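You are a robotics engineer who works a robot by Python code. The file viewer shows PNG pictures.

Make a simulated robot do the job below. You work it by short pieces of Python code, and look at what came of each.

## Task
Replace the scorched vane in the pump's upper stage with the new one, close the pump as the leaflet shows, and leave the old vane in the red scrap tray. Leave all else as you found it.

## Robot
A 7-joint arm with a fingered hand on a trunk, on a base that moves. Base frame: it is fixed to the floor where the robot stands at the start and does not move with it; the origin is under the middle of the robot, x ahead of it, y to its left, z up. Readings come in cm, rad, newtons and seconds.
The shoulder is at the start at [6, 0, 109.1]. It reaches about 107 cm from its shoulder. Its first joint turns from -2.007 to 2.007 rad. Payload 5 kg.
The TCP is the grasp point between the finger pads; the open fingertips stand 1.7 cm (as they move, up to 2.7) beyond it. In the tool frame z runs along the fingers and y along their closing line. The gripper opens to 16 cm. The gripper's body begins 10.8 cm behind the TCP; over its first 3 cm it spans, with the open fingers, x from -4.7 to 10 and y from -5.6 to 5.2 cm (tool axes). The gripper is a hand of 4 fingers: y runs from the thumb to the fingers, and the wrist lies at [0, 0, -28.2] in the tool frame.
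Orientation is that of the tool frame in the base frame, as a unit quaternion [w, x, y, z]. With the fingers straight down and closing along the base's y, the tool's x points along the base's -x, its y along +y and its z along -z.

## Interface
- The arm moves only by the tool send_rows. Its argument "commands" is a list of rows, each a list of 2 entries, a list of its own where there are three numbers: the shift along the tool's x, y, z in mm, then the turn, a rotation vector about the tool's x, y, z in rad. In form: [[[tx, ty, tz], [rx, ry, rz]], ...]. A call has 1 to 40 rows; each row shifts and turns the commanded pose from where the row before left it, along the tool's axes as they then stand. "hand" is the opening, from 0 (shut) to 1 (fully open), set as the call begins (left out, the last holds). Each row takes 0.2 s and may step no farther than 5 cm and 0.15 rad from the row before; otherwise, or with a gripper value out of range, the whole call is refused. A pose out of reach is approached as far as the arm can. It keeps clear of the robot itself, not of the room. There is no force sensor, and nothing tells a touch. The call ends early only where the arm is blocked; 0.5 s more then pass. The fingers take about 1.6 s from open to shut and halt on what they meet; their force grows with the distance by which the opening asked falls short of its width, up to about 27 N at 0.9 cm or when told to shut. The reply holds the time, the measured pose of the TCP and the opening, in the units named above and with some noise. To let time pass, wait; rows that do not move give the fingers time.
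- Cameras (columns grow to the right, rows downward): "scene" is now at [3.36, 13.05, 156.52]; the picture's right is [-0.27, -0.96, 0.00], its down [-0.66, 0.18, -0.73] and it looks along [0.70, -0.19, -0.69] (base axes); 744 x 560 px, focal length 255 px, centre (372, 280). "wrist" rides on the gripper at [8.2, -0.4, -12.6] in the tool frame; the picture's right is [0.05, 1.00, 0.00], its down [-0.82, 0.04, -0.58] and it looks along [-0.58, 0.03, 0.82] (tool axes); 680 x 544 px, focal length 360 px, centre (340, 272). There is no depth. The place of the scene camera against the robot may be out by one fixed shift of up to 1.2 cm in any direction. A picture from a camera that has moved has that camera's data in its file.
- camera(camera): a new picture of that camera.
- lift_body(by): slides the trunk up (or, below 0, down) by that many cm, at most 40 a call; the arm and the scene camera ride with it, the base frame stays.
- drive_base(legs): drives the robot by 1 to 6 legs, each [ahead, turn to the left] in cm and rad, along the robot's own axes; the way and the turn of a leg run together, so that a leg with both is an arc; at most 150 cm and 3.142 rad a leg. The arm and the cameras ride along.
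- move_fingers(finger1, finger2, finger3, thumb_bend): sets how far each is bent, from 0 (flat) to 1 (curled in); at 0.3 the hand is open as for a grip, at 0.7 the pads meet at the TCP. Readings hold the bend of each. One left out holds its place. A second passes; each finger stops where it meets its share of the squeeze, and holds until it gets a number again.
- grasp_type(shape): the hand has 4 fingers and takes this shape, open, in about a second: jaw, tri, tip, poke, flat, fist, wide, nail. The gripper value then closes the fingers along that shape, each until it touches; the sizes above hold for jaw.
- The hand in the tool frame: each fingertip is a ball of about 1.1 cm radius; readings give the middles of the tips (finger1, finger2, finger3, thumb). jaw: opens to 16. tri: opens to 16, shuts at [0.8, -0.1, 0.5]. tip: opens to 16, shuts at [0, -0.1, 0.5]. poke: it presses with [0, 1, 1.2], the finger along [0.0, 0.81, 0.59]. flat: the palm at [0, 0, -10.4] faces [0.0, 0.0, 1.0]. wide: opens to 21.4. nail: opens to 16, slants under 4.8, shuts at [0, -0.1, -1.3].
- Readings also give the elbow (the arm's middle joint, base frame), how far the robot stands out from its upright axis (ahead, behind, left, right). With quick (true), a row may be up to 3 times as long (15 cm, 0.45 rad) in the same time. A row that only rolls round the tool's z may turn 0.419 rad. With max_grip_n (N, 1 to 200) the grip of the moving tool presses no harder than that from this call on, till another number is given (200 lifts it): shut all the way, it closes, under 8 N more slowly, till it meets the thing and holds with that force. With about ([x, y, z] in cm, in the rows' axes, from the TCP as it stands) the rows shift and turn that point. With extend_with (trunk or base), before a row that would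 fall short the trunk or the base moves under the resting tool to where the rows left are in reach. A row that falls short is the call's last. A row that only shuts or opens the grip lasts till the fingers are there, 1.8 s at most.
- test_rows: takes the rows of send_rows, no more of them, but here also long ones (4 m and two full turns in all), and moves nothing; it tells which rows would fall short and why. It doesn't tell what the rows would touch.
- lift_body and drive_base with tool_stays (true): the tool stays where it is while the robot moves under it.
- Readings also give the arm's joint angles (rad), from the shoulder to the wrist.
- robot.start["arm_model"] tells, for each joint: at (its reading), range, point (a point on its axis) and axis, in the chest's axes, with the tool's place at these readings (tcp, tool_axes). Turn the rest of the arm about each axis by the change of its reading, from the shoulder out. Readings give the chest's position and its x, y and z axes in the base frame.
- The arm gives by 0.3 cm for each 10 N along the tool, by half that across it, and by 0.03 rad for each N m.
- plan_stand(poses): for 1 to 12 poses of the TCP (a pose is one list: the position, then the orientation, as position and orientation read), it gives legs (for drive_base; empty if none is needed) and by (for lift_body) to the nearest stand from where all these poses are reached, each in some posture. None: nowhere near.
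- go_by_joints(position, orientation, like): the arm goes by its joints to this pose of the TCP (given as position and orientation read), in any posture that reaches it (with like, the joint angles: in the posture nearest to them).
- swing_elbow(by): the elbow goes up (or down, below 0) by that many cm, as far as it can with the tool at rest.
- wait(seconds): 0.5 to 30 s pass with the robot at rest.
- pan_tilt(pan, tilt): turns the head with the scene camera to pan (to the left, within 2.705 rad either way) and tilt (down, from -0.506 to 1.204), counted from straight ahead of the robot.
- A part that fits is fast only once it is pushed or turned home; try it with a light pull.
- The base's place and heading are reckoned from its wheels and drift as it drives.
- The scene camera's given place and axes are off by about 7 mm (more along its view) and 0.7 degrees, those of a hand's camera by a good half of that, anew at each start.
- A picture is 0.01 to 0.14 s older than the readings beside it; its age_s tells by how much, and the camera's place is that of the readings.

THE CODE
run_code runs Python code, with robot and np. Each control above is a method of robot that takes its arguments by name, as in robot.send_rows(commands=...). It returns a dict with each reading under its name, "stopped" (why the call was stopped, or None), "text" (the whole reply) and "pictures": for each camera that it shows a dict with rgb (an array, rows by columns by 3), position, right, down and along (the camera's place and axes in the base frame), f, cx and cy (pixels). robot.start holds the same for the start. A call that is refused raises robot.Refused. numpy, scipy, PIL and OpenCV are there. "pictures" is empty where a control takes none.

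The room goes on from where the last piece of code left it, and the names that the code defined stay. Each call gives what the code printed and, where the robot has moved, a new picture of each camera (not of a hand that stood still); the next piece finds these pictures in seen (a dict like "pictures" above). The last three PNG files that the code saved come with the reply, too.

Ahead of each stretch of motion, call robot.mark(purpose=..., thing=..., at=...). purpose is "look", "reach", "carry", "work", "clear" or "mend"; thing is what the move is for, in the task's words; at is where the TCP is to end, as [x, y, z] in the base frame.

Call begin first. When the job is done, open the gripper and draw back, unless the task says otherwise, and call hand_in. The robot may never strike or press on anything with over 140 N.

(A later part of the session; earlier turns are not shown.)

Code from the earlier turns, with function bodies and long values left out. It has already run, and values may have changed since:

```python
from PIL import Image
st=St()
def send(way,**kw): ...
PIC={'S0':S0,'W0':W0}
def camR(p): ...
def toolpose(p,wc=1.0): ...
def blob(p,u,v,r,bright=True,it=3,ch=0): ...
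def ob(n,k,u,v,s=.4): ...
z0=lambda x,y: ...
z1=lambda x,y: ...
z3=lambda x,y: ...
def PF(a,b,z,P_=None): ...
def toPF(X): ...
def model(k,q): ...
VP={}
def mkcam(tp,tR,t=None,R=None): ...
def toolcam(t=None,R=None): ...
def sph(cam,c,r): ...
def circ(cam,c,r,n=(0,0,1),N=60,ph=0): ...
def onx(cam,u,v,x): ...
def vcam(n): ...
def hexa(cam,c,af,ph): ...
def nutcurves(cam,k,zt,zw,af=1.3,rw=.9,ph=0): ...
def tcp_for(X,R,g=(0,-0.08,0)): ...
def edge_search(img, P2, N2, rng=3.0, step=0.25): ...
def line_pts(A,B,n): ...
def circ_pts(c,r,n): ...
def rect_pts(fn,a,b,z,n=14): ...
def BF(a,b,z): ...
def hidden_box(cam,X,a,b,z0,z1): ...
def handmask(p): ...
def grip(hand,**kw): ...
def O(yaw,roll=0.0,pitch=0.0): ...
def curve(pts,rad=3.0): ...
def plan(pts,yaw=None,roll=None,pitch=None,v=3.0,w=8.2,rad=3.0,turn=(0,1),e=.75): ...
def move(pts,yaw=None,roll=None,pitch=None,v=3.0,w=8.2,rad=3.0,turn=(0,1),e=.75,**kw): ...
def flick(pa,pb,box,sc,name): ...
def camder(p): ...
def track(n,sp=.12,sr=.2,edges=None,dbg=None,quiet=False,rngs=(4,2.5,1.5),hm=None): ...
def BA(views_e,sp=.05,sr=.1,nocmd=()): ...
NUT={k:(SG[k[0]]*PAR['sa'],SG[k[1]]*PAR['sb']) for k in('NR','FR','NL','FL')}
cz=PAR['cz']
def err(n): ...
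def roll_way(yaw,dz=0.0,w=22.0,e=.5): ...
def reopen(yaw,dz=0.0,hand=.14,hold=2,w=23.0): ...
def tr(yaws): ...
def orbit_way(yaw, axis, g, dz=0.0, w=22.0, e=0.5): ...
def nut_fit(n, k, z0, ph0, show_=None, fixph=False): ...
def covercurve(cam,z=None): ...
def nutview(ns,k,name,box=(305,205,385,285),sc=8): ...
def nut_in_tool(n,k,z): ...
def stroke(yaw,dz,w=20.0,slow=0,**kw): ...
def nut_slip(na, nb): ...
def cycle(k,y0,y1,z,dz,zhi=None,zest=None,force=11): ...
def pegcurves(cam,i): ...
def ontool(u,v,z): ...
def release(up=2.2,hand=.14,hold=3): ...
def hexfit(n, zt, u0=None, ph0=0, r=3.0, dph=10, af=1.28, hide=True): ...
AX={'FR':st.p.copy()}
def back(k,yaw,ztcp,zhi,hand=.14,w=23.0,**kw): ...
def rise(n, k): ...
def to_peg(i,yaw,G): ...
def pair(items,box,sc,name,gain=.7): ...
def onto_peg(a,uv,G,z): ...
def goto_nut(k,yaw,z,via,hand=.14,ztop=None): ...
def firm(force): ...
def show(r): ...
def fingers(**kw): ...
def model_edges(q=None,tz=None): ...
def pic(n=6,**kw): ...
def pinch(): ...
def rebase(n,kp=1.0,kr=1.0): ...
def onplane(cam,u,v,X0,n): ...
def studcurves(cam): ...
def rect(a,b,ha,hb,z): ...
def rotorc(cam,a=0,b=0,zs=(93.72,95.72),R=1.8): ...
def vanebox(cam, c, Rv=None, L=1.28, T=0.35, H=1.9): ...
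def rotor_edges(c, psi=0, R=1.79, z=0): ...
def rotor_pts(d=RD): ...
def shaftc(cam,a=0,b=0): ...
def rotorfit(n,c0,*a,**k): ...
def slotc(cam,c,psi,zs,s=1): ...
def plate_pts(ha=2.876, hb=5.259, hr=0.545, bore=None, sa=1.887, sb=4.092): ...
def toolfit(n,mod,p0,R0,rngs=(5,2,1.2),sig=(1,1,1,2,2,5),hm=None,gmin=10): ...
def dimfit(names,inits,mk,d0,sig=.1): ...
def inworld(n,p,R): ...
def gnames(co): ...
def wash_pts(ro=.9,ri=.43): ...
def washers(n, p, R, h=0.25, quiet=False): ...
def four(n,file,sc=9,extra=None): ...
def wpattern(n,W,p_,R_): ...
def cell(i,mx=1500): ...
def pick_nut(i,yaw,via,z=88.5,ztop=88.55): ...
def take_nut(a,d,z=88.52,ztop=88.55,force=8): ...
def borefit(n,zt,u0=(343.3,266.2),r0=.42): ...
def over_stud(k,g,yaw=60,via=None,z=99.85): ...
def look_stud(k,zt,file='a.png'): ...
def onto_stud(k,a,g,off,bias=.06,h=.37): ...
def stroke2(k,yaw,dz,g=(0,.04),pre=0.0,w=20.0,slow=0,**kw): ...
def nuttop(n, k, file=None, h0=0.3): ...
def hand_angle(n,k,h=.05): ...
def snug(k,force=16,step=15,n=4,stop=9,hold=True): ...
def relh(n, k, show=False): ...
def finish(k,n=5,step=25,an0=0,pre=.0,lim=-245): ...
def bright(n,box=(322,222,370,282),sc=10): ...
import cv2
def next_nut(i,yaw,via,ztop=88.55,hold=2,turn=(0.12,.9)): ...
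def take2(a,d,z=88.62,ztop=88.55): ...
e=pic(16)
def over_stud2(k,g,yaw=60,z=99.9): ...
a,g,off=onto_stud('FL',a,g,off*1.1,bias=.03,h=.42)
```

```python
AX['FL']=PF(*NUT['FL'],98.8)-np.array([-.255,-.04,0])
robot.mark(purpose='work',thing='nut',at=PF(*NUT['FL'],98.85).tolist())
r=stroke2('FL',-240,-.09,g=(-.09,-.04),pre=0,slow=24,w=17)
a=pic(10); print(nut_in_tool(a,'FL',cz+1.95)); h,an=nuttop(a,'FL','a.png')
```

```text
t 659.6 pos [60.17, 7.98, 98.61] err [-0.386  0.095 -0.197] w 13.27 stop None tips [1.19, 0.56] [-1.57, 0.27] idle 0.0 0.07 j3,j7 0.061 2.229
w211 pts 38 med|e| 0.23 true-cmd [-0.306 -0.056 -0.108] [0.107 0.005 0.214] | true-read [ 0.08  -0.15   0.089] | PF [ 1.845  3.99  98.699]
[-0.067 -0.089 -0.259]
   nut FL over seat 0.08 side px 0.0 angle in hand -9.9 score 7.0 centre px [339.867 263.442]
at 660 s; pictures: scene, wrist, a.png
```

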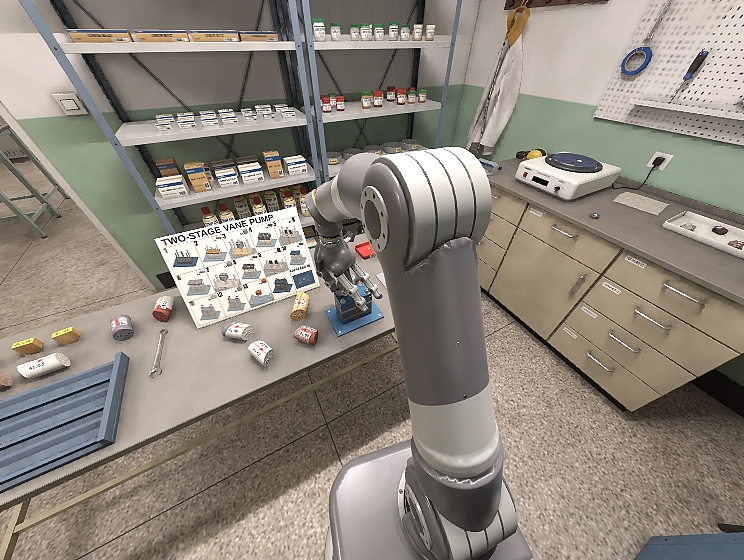

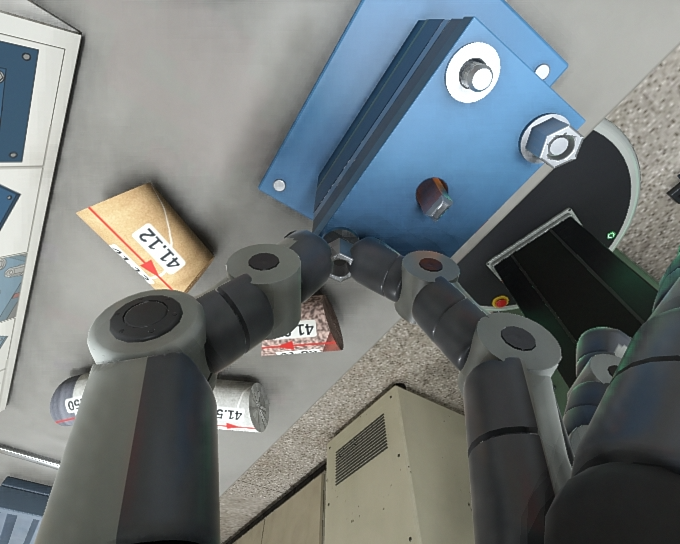

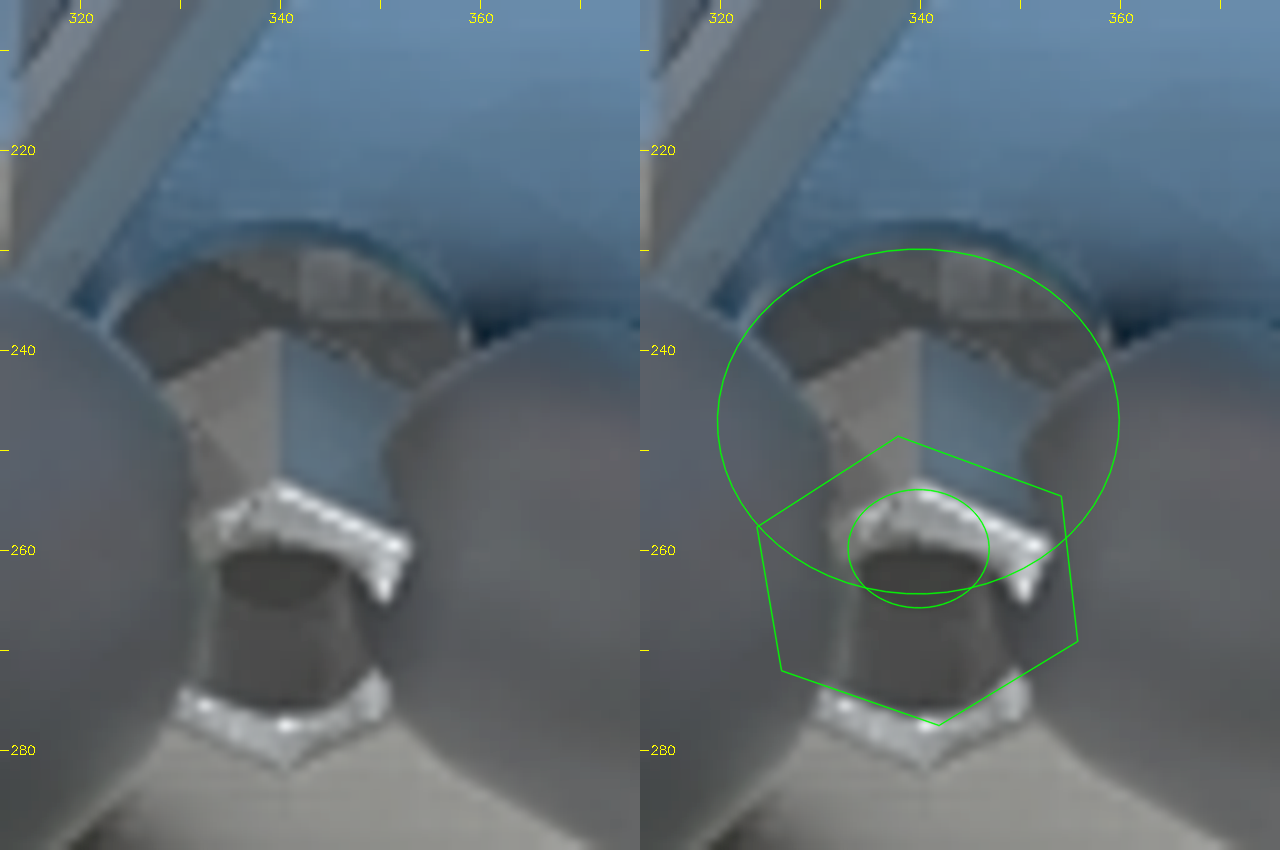

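```python
r=back('FL',60,98.93,100.2,max_grip_n=10)
a=pic(10); h,an=nuttop(a,'FL','a.png'); print(nut_in_tool(a,'FL',cz+1.45+h), relh(a,'FL'))
```

```text
t 664.9 pos [60.26, 7.99, 98.9] err [-0.265  0.011 -0.03 ] w 2.31 stop None tips [2.16, 0.55] [-2.34, 0.35] idle 0.01 0.01 j3,j7 0.965 -2.674
w212 pts 27 med|e| 0.14 true-cmd [-0.234 -0.044  0.029] [ 0.063 -0.126  0.489] | true-read [ 0.031 -0.055  0.059] | PF [ 1.908  4.084 98.959]
   nut FL over seat 0.45 side px 0.5 angle in hand -4.9 score 7.5 centre px [343.071 263.623]
[0.002 0.022 0.055] (np.float64(0.445), np.float64(6.9000000000000075), np.float64(9.00000000000001), np.float64(2.100000000000003))
at 665 s; pictures: scene, wrist, a.png
```

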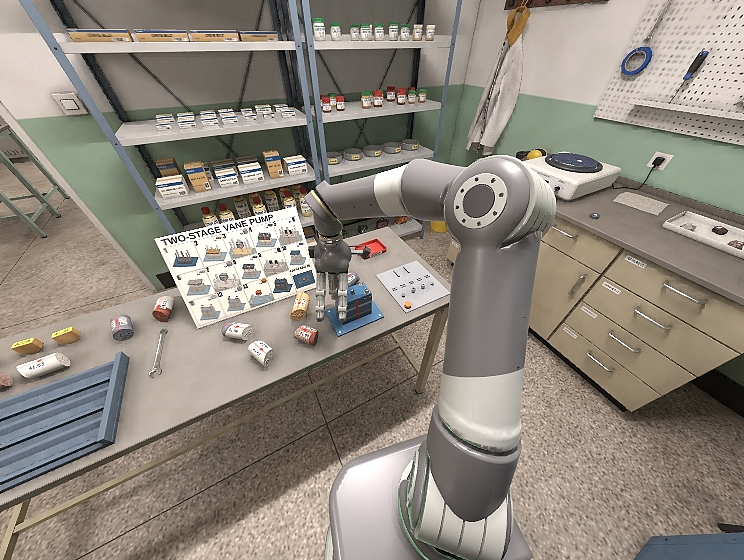

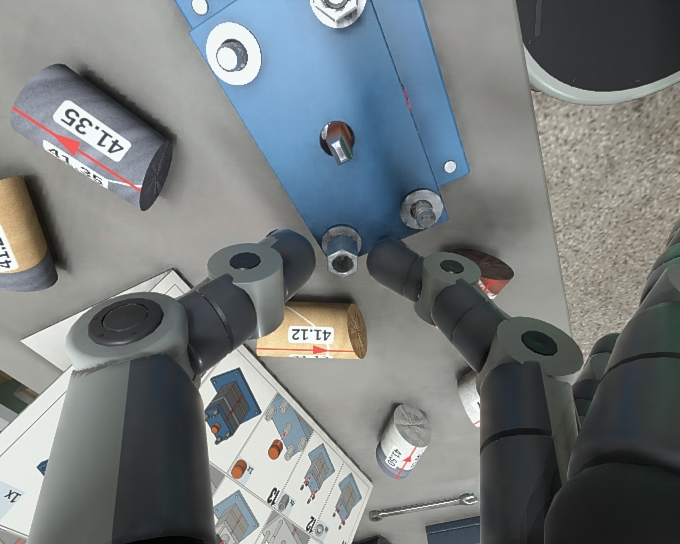

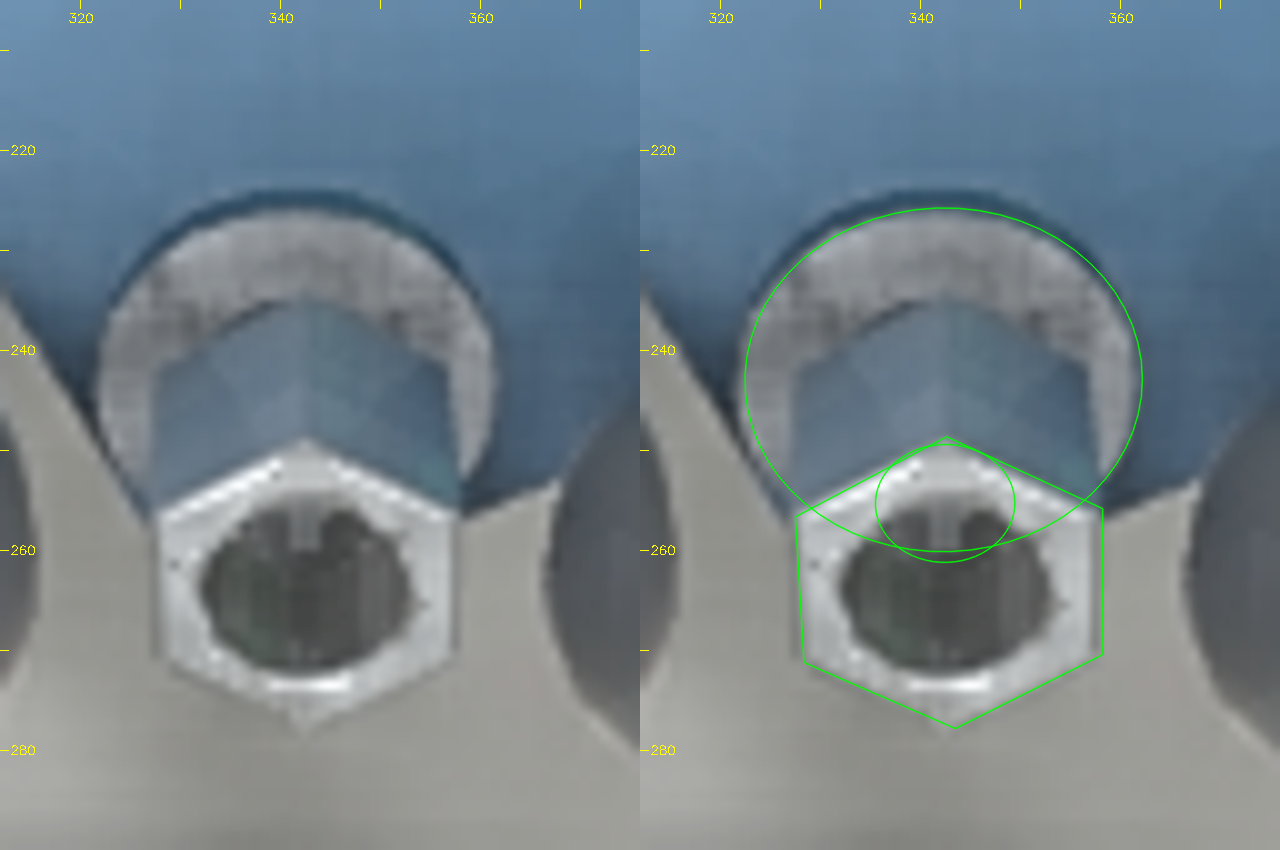

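```python
def cycle(k,znext,yaw0=60,yaw1=-240,dz=-.07,zhi=100.2):
    r=pinch(); r=stroke2(k,yaw1,dz,w=17)
    a=pic(6); g=nut_in_tool(a,k,cz+1.7); t=st.last['fingertips']; print('   end of stroke: axis in tool',g[:2],'gap %.2f'%(t[1][1]-t[3][1]))
    if np.hypot(*g[:2])>.45 or st.last['stopped']: 
        pair([(PIC[a],[])],(300,205,390,300),8,'a.png'); return a,None,None
    r=back(k,yaw0,znext,zhi,max_grip_n=10)
    b=pic(10); h,an=nuttop(b,k,'a.png'); print('   axis in tool',nut_in_tool(b,k,cz+1.45+h),'rim',np.round(relh(b,k)[1],1))
    return b,h,an
a,h,an=cycle('FL',98.88)
```

```text
fingers t 666.2 bend [0.0, 0.67, 0.0, 0.69] tips [1.72, 0.64] [-1.42, 0.47]
t 670.5 pos [60.39, 8.19, 98.77] err [-0.165  0.184 -0.09 ] w 12.92 stop None tips [1.81, 0.6] [-1.33, 0.41] idle 0.0 0.0 j3,j7 0.042 2.217
w213 pts 37 med|e| 0.31 true-cmd [-0.126  0.123 -0.118] [ 0.192 -0.103  0.471] | true-read [ 0.039 -0.062 -0.028] | PF [ 2.083  4.244 98.742]
   end of stroke: axis in tool [0.032 0.245] gap 3.14
t 675.0 pos [60.26, 8.0, 98.85] err [-0.265  0.021 -0.03 ] w 2.29 stop None tips [2.13, 0.65] [-2.32, 0.34] idle 0.01 0.01 j3,j7 0.934 -2.684
w214 pts 27 med|e| 0.15 true-cmd [-0.276 -0.057  0.068] [-0.019 -0.043  0.361] | true-read [-0.011 -0.078  0.098] | PF [ 1.863  4.08  98.948]
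   nut FL over seat 0.36 side px -0.7 angle in hand -2.7 score 7.6 centre px [340.965 263.004]
   axis in tool [-0.022 -0.015  0.135] rim -2.0
at 675 s; pictures: scene, wrist, a.png
```

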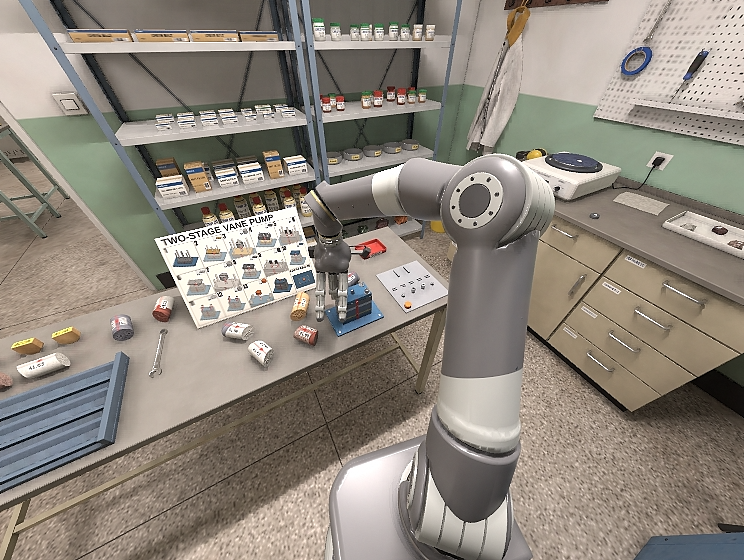

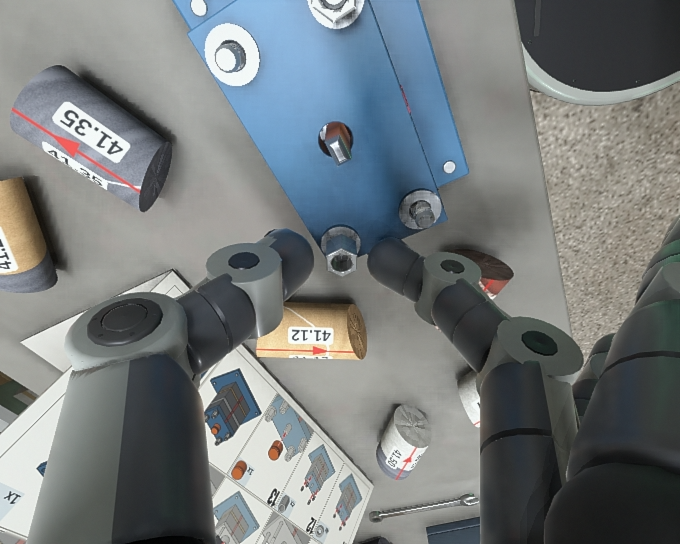

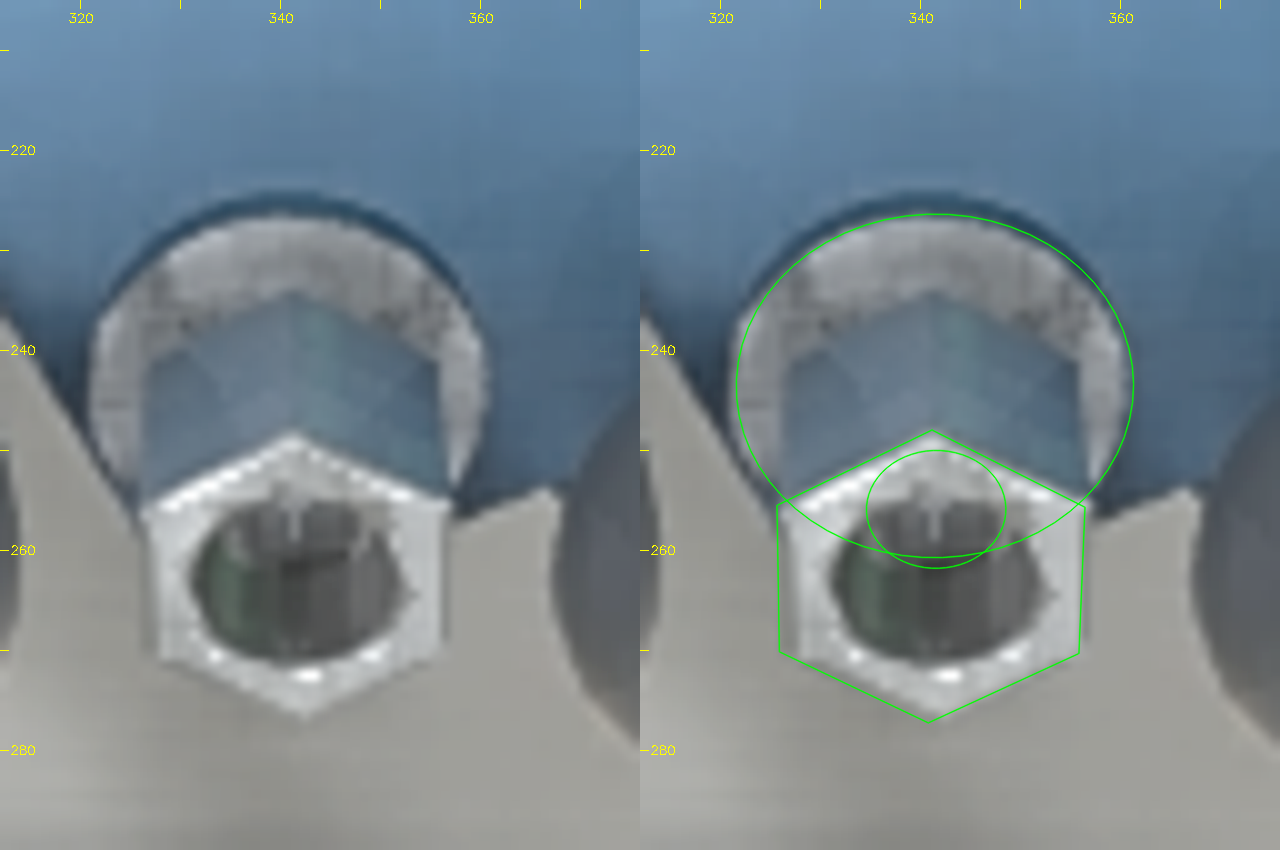

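```python
def cycle(k,znext,yaw0=60,yaw1=-240,dz=0.0,zhi=100.2,g=(0,.12)):
    r=pinch(); r=stroke2(k,yaw1,dz,g=g,w=17)
    a=pic(6); g=nut_in_tool(a,k,cz+1.7); t=st.last['fingertips']; print('   end of stroke: axis in tool',g[:2],'gap %.2f'%(t[1][1]-t[3][1]))
    if np.hypot(*g[:2])>.45 or st.last['stopped']: 
        pair([(PIC[a],[])],(300,205,390,300),8,'a.png'); return a,None,None
    r=back(k,yaw0,znext,zhi,max_grip_n=10)
    b=pic(10); h,an=nuttop(b,k,'a.png'); print('   axis in tool',nut_in_tool(b,k,cz+1.45+h),'rim',np.round(relh(b,k)[1],1))
    return b,h,an
a,h,an=cycle('FL',98.85,dz=-.01)
```

```text
fingers t 676.3 bend [0.01, 0.67, 0.0, 0.69] tips [1.71, 0.53] [-1.48, 0.35]
t 680.7 pos [60.39, 8.2, 98.71] err [-0.224  0.14  -0.16 ] w 12.77 stop None tips [1.77, 0.54] [-1.41, 0.44] idle 0.01 0.0 j3,j7 0.005 2.217
w215 pts 37 med|e| 0.29 true-cmd [-0.14   0.043 -0.039] [ 0.034  0.105 -0.071] | true-read [ 0.084 -0.097  0.121] | PF [ 2.122  4.209 98.831]
   end of stroke: axis in tool [-0.015  0.261] gap 3.18
t 685.2 pos [60.3, 7.96, 98.84] err [-0.225 -0.019 -0.01 ] w 2.24 stop None tips [2.2, 0.59] [-2.38, 0.37] idle 0.01 0.02 j3,j7 0.915 -2.69
w216 pts 26 med|e| 0.12 true-cmd [-0.234  0.043  0.019] [ 0.087 -0.124  0.36 ] | true-read [-0.009  0.062  0.029] | PF [ 1.925  4.168 98.869]
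   nut FL over seat 0.23 side px 0.9 angle in hand -4.4 score 7.9 centre px [342.956 260.232]
   axis in tool [ 0.085 -0.005  0.185] rim 1.3
at 685 s; pictures: scene, wrist, a.png
```

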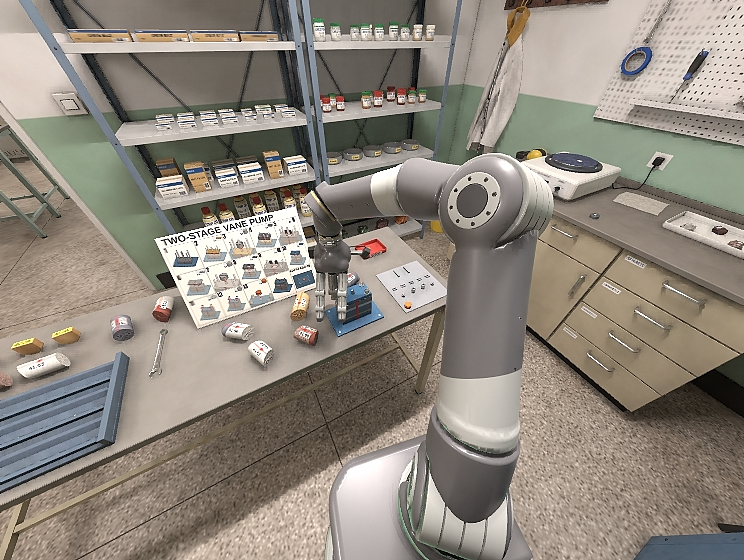

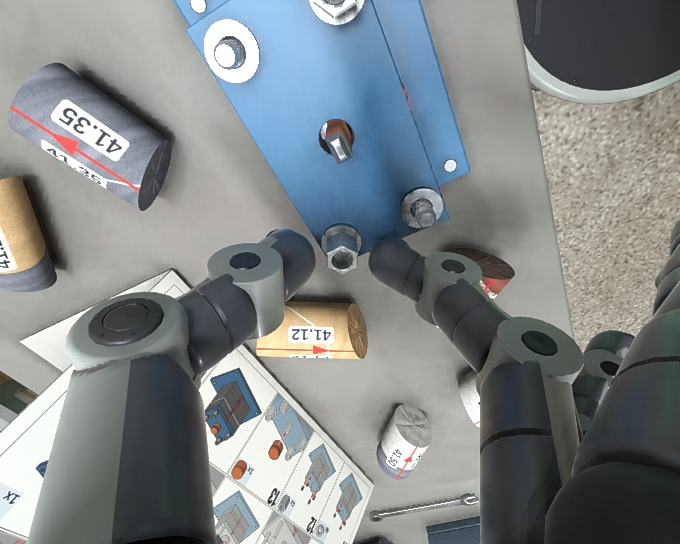

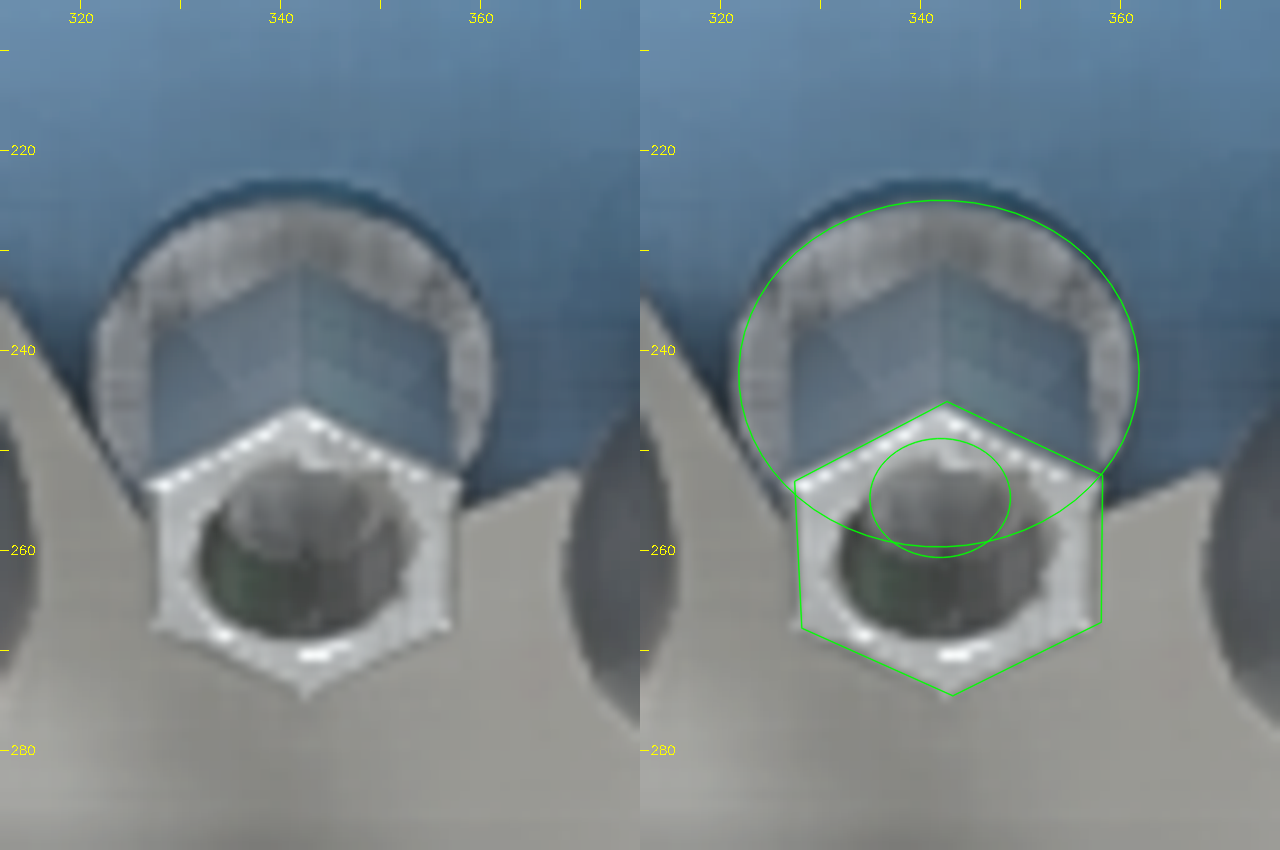

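```python
a,h,an=cycle('FL',98.83,dz=0.0)
```

```text
fingers t 686.5 bend [0.01, 0.67, 0.02, 0.7] tips [1.64, 0.54] [-1.5, 0.55]
t 690.9 pos [60.45, 8.22, 98.93] err [-0.164  0.16   0.08 ] w 12.88 stop None tips [1.92, 0.58] [-1.32, 0.36] idle 0.01 0.02 j3,j7 -0.042 2.192
w217 pts 37 med|e| 0.29 true-cmd [-0.119  0.083  0.006] [ 0.248 -0.044  0.339] | true-read [ 0.045 -0.077 -0.074] | PF [ 2.15   4.244 98.856]
   end of stroke: axis in tool [-0.001  0.304] gap 3.24
t 695.4 pos [60.32, 7.86, 98.83] err [-0.205 -0.119  0.   ] w 2.16 stop None tips [2.16, 0.77] [-2.36, 0.51] idle 0.01 0.02 j3,j7 0.881 -2.705
w218 pts 27 med|e| 0.16 true-cmd [-0.162 -0.065  0.084] [-0.151 -0.112  0.477] | true-read [0.043 0.054 0.084] | PF [ 1.973  4.048 98.914]
   nut FL over seat 0.12 side px 0.4 angle in hand -5.6 score 7.9 centre px [344.725 259.965]
   axis in tool [0.003 0.097 0.34 ] rim 3.0
at 695 s; pictures: scene, wrist, a.png
```

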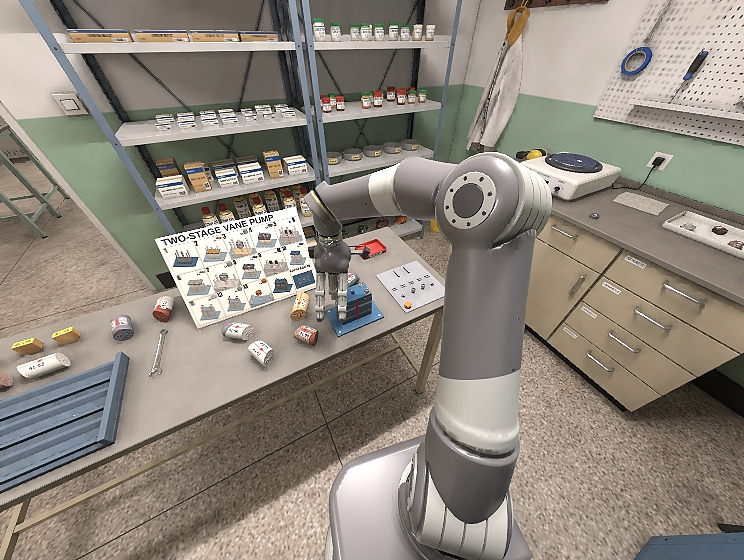

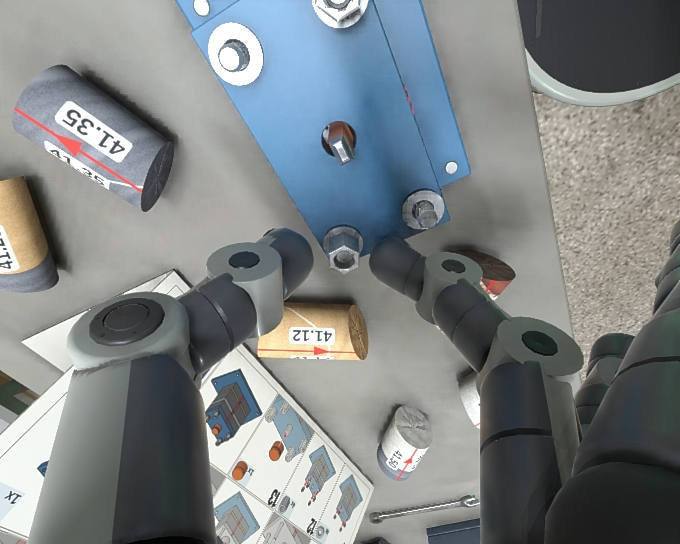

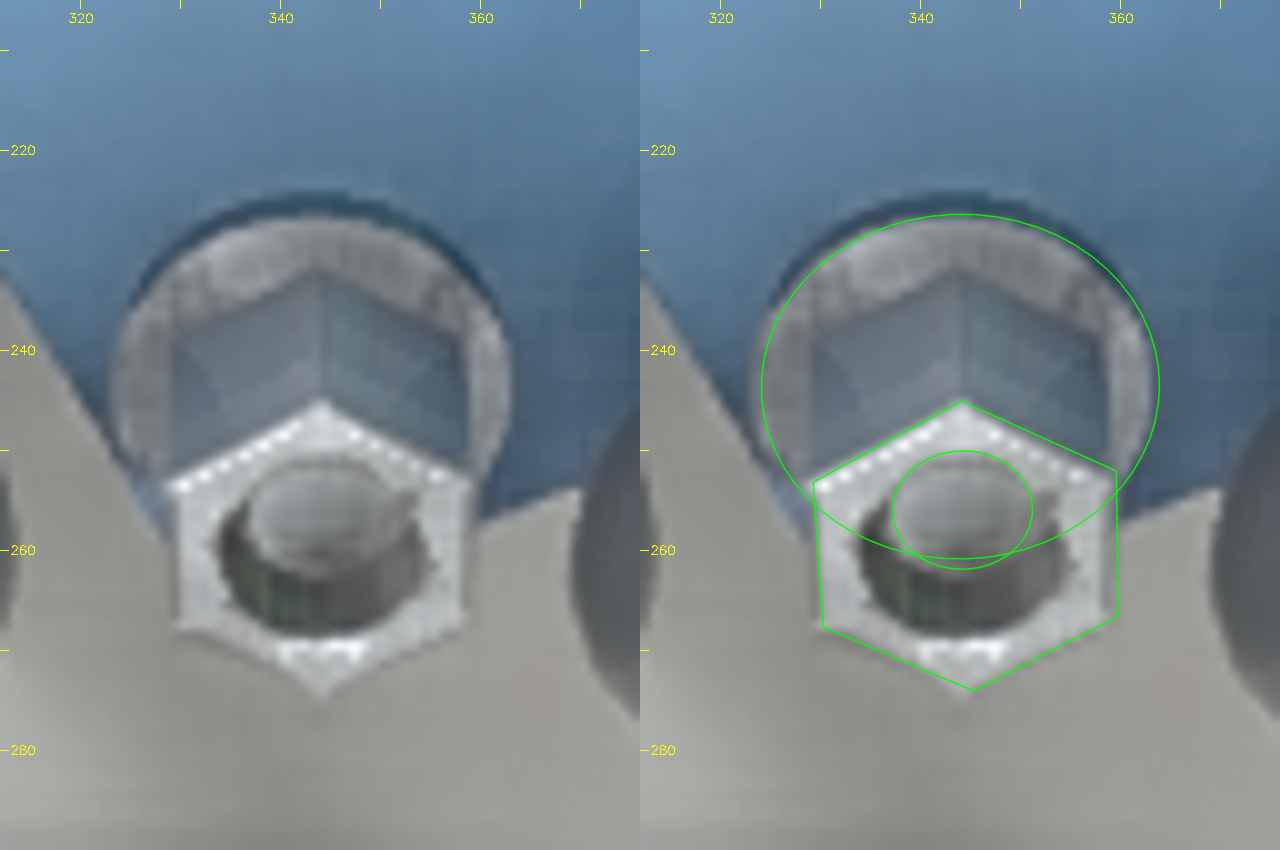

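```python
def firm2(force,dz=0):
    p0=st.p.copy()
    r=send([(p0+[0,0,dz*f],st.R) for f in(.6,1,1.02,1)],hand=0,max_grip_n=force)
    for i in range(3):
        r=fingers(finger1=0.0,finger3=0.0)
        if max(r['bend'][0],r['bend'][2])<=.09: break
    return r
SH=[]
def turn_look(k,yaw,dz=0,w=12,g=None):
    r=stroke2(k,yaw,dz,w=w,g=g or GG[0]); a=pic(16,quiet=True); an,V=hand_angle(a,k); t=st.last['fingertips']
    print('  yaw',st.yaw,'angle %.1f'%an,'axis in tool',nut_in_tool(a,k,cz+1.45),'gap %.2f'%(t[1][1]-t[3][1]),'z %.2f'%VP[a][0][2]); SH.append(a)
    Image.fromarray(np.hstack([bright2(n) for n in SH[-4:]])).save('a.png'); return a,an
def bright2(n,box=(320,220,368,284),sc=9):
    im=PIC[n]['rgb'][box[1]:box[3],box[0]:box[2]].astype(float); im=np.clip((im-25)/150,0,1)**.75*255
    return cv2.resize(im.astype(np.uint8),None,fx=sc,fy=sc,interpolation=cv2.INTER_CUBIC)
r=firm2(16,-.07); a=pic(12); SH.append(a); g=nut_in_tool(a,'FL',cz+1.55); print(g)
GG=[(0,float(np.clip(g[1],-.08,.1)))]
a,an=turn_look('FL',-90,dz=.03,w=15)
```

```text
t 697.4 pos [60.36, 8.03, 98.72] err [-0.165  0.051 -0.04 ] w 0.71 stop None tips [1.51, 0.55] [-1.52, 0.38] idle 0.22 0.24 j3,j7 0.88 -2.702
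  fingers t 698.4 bend [0.06, 0.68, 0.09, 0.68] tips [1.51, 0.55] [-1.52, 0.38]
w219 pts 27 med|e| 0.12 true-cmd [-0.155  0.025  0.025] [-0.155 -0.032  0.402] | true-read [ 0.01  -0.026  0.055] | PF [ 1.999  4.135 98.785]
[0.092 0.076 0.227]
t 701.1 pos [60.29, 7.84, 98.56] err [-0.161 -0.123 -0.23 ] w 11.65 stop None tips [1.24, 0.62] [-1.52, 0.38] idle 0.1 0.07 j3,j7 0.412 -0.269
  yaw -90 angle 3.5 axis in tool [ 0.057 -0.089  0.33 ] gap 2.76 z 98.79
at 701 s; pictures: scene, wrist, a.png
```

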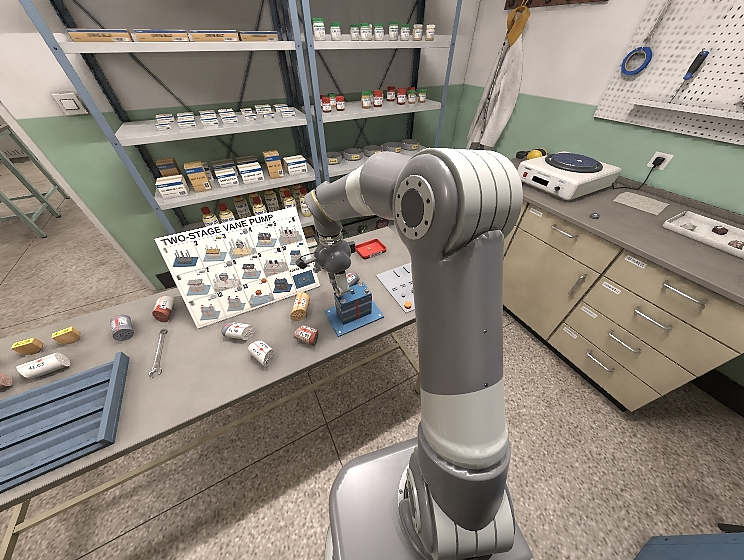

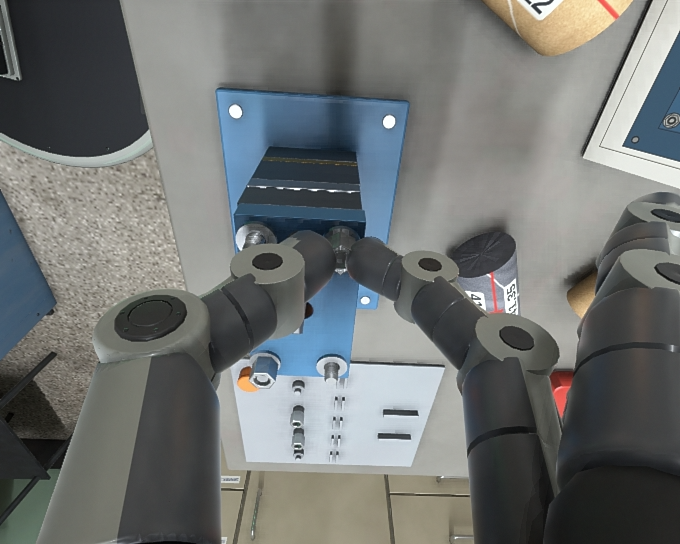

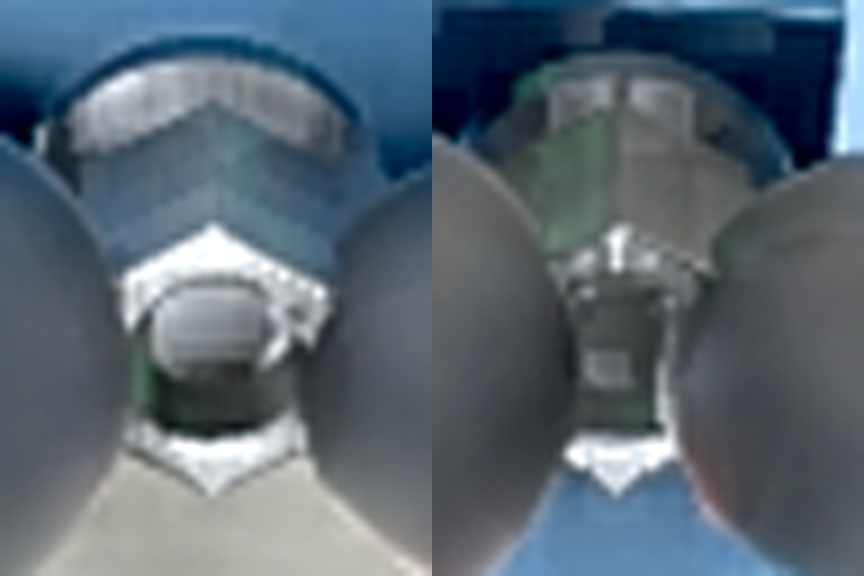

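```python
GG[0]=(0,0.0)
a,an=turn_look('FL',-165,dz=.02,w=14)
```

```text
t 702.7 pos [60.23, 7.79, 98.75] err [-0.295 -0.189 -0.06 ] w 11.61 stop None tips [1.24, 0.62] [-1.52, 0.38] idle 0.1 0.07 j3,j7 0.159 0.956
  yaw -165 angle -4.7 axis in tool [ 0.022 -0.067  0.301] gap 2.76 z 98.76
at 703 s; pictures: scene, wrist, a.png
```

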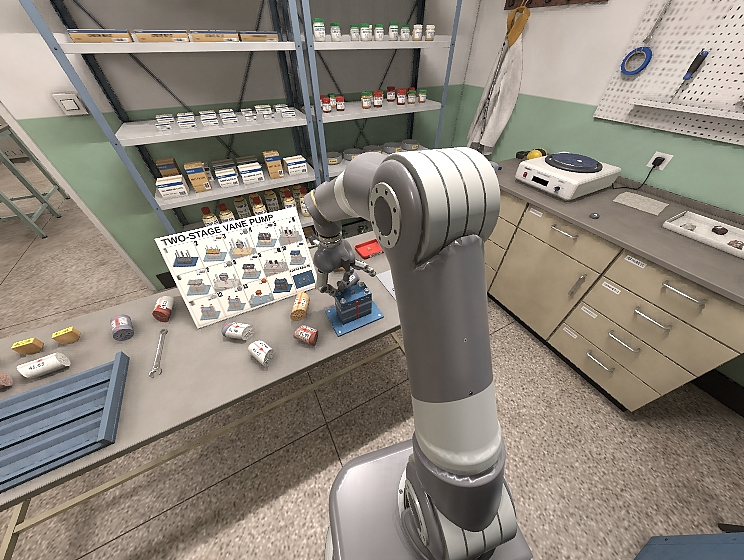

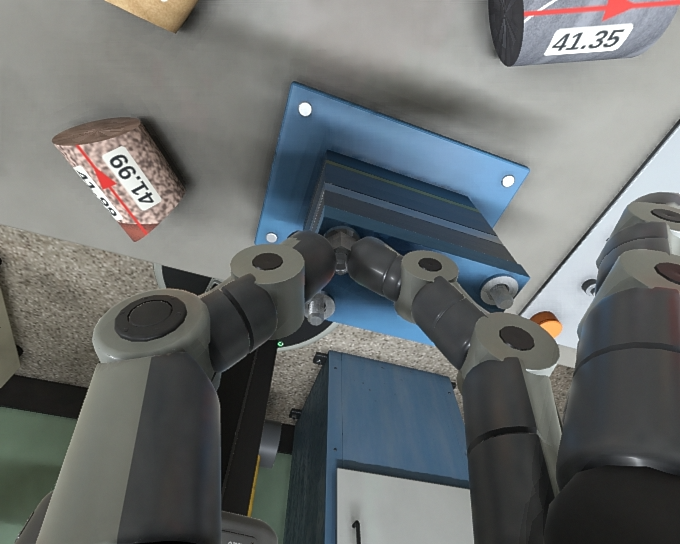

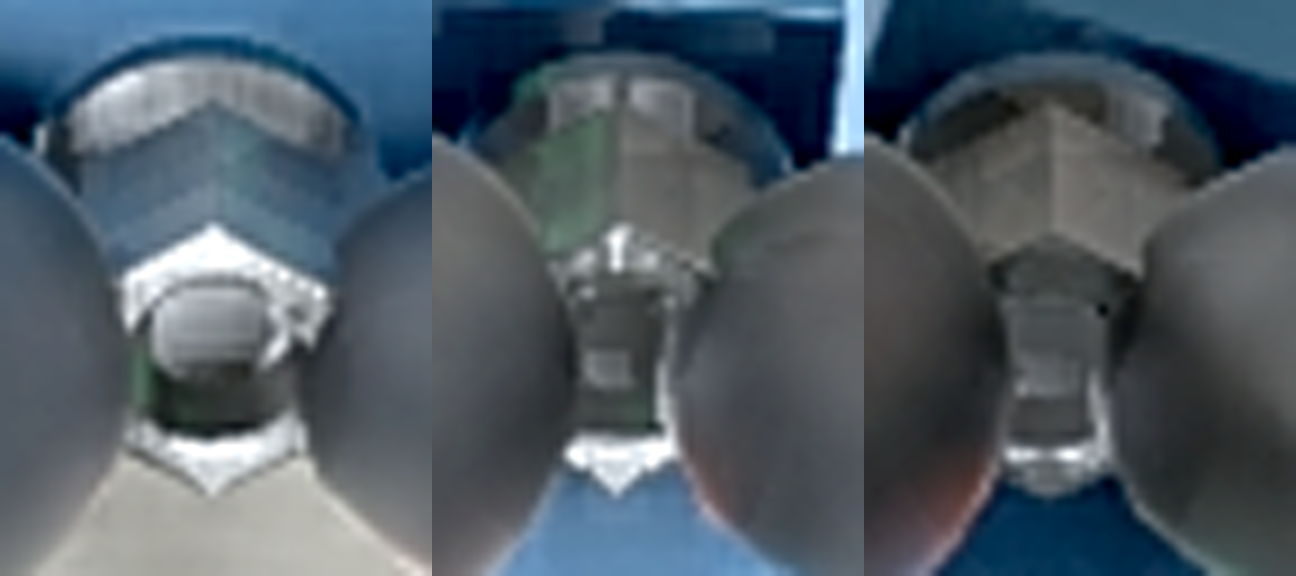

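```python
a,an=turn_look('FL',-195,dz=.01,w=12)
if abs(an)<9: a,an=turn_look('FL',-218,dz=.01,w=12)
```

```text
t 703.8 pos [60.11, 7.98, 98.63] err [-0.415  0.001 -0.19 ] w 11.6 stop None tips [1.32, 0.55] [-1.38, 0.29] idle 0.1 0.07 j3,j7 0.096 1.456
  yaw -195 angle -9.5 axis in tool [ 0.044 -0.041  0.279] gap 2.70 z 98.74
at 704 s; pictures: scene, wrist, a.png
```

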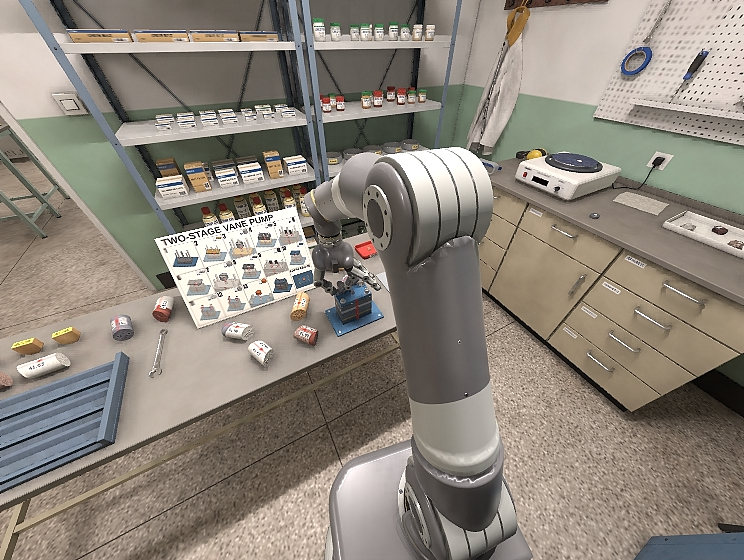

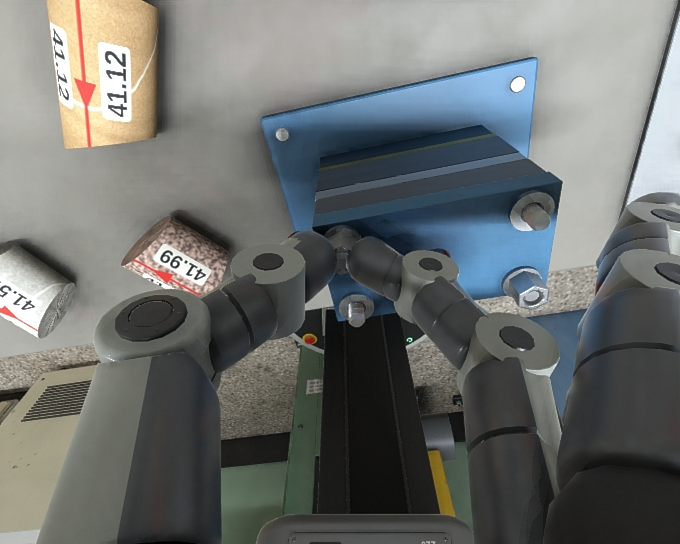

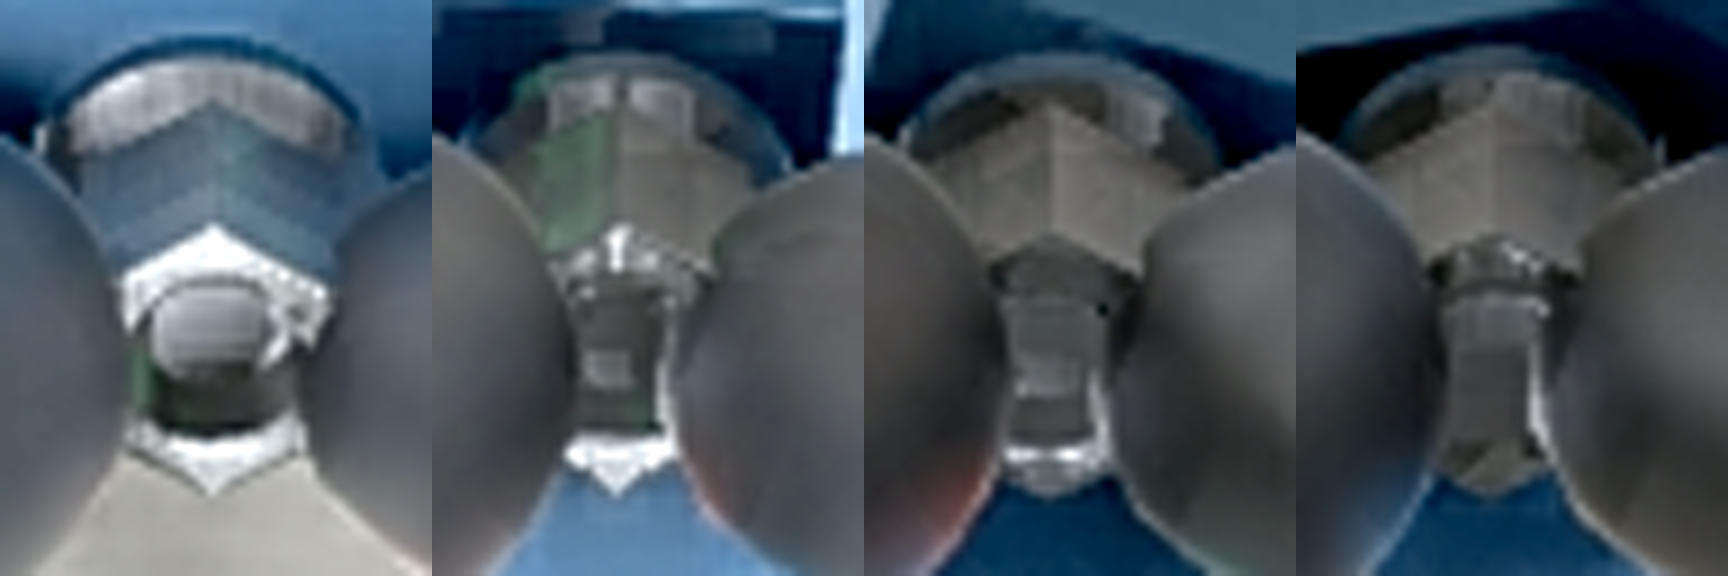

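```python
a,an=turn_look('FL',-225,dz=.02,w=12)
```

```text
t 704.9 pos [60.12, 8.0, 98.62] err [-0.405  0.021 -0.22 ] w 11.6 stop None tips [1.32, 0.55] [-1.38, 0.29] idle 0.1 0.07 j3,j7 -0.007 1.944
  yaw -225 angle 30.9 axis in tool [ 0.046 -0.066  0.346] gap 2.70 z 98.80
at 705 s; pictures: scene, wrist, a.png
```

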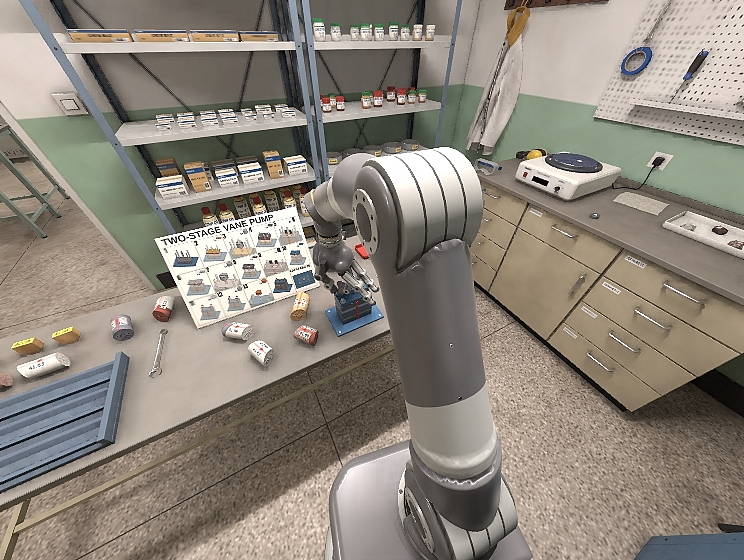

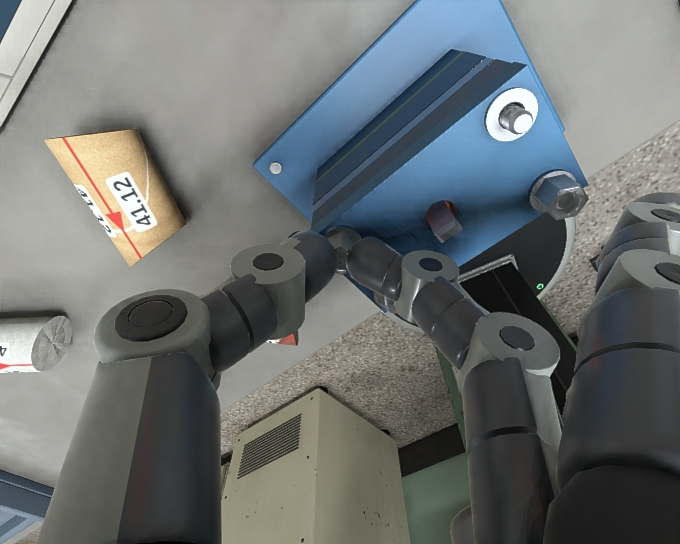

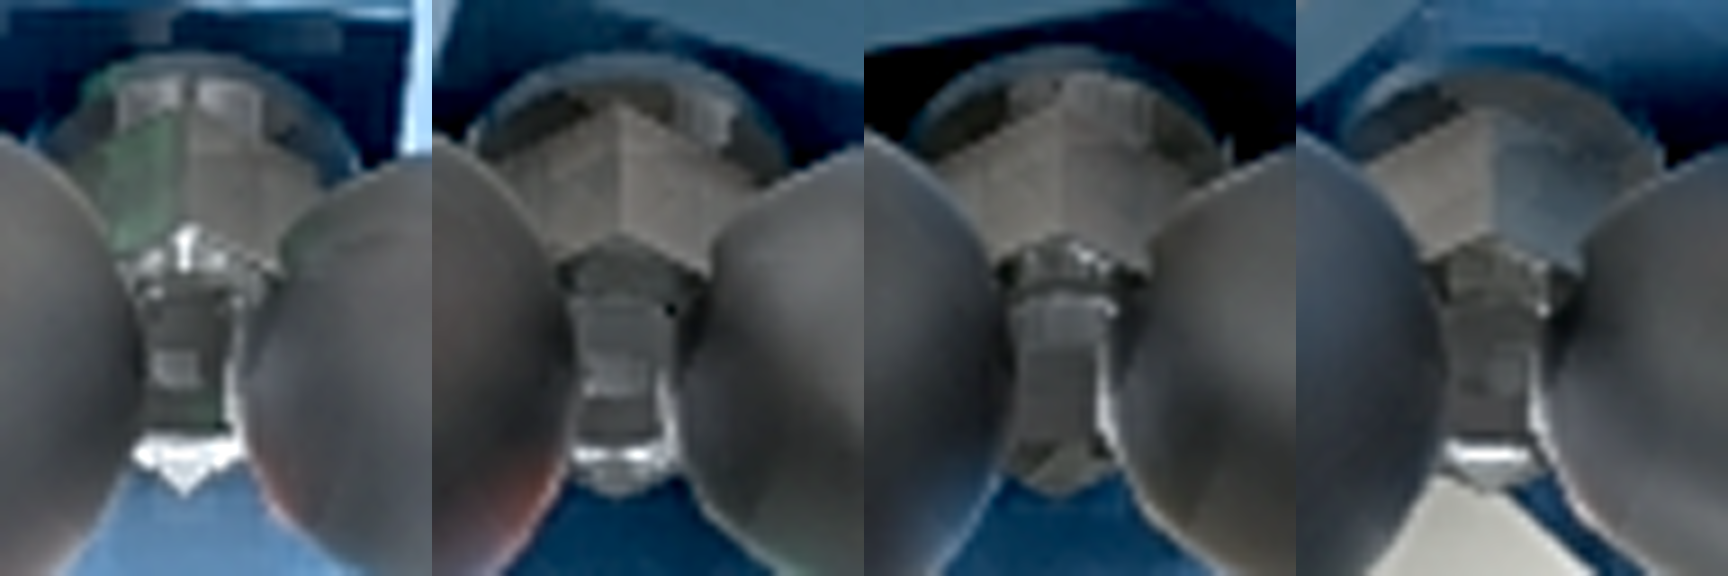

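```python
a,an=turn_look('FL',-255,dz=.0,w=12)
print(st.last['joints allow a turn about the tool\'s z of'] if 'joints allow a turn about the tool\'s z of' in st.last else st.last['text'])
```

```text
t 705.9 pos [60.15, 8.03, 98.64] err [-0.375  0.051 -0.2  ] w 11.59 stop None tips [1.32, 0.55] [-1.38, 0.29] idle 0.1 0.07 j3,j7 -0.112 2.433
  yaw -255 angle -9.7 axis in tool [0.024 0.012 0.279] gap 2.70 z 98.74
[2.269, -5.934]
at 706 s; pictures: scene, wrist, a.png
```

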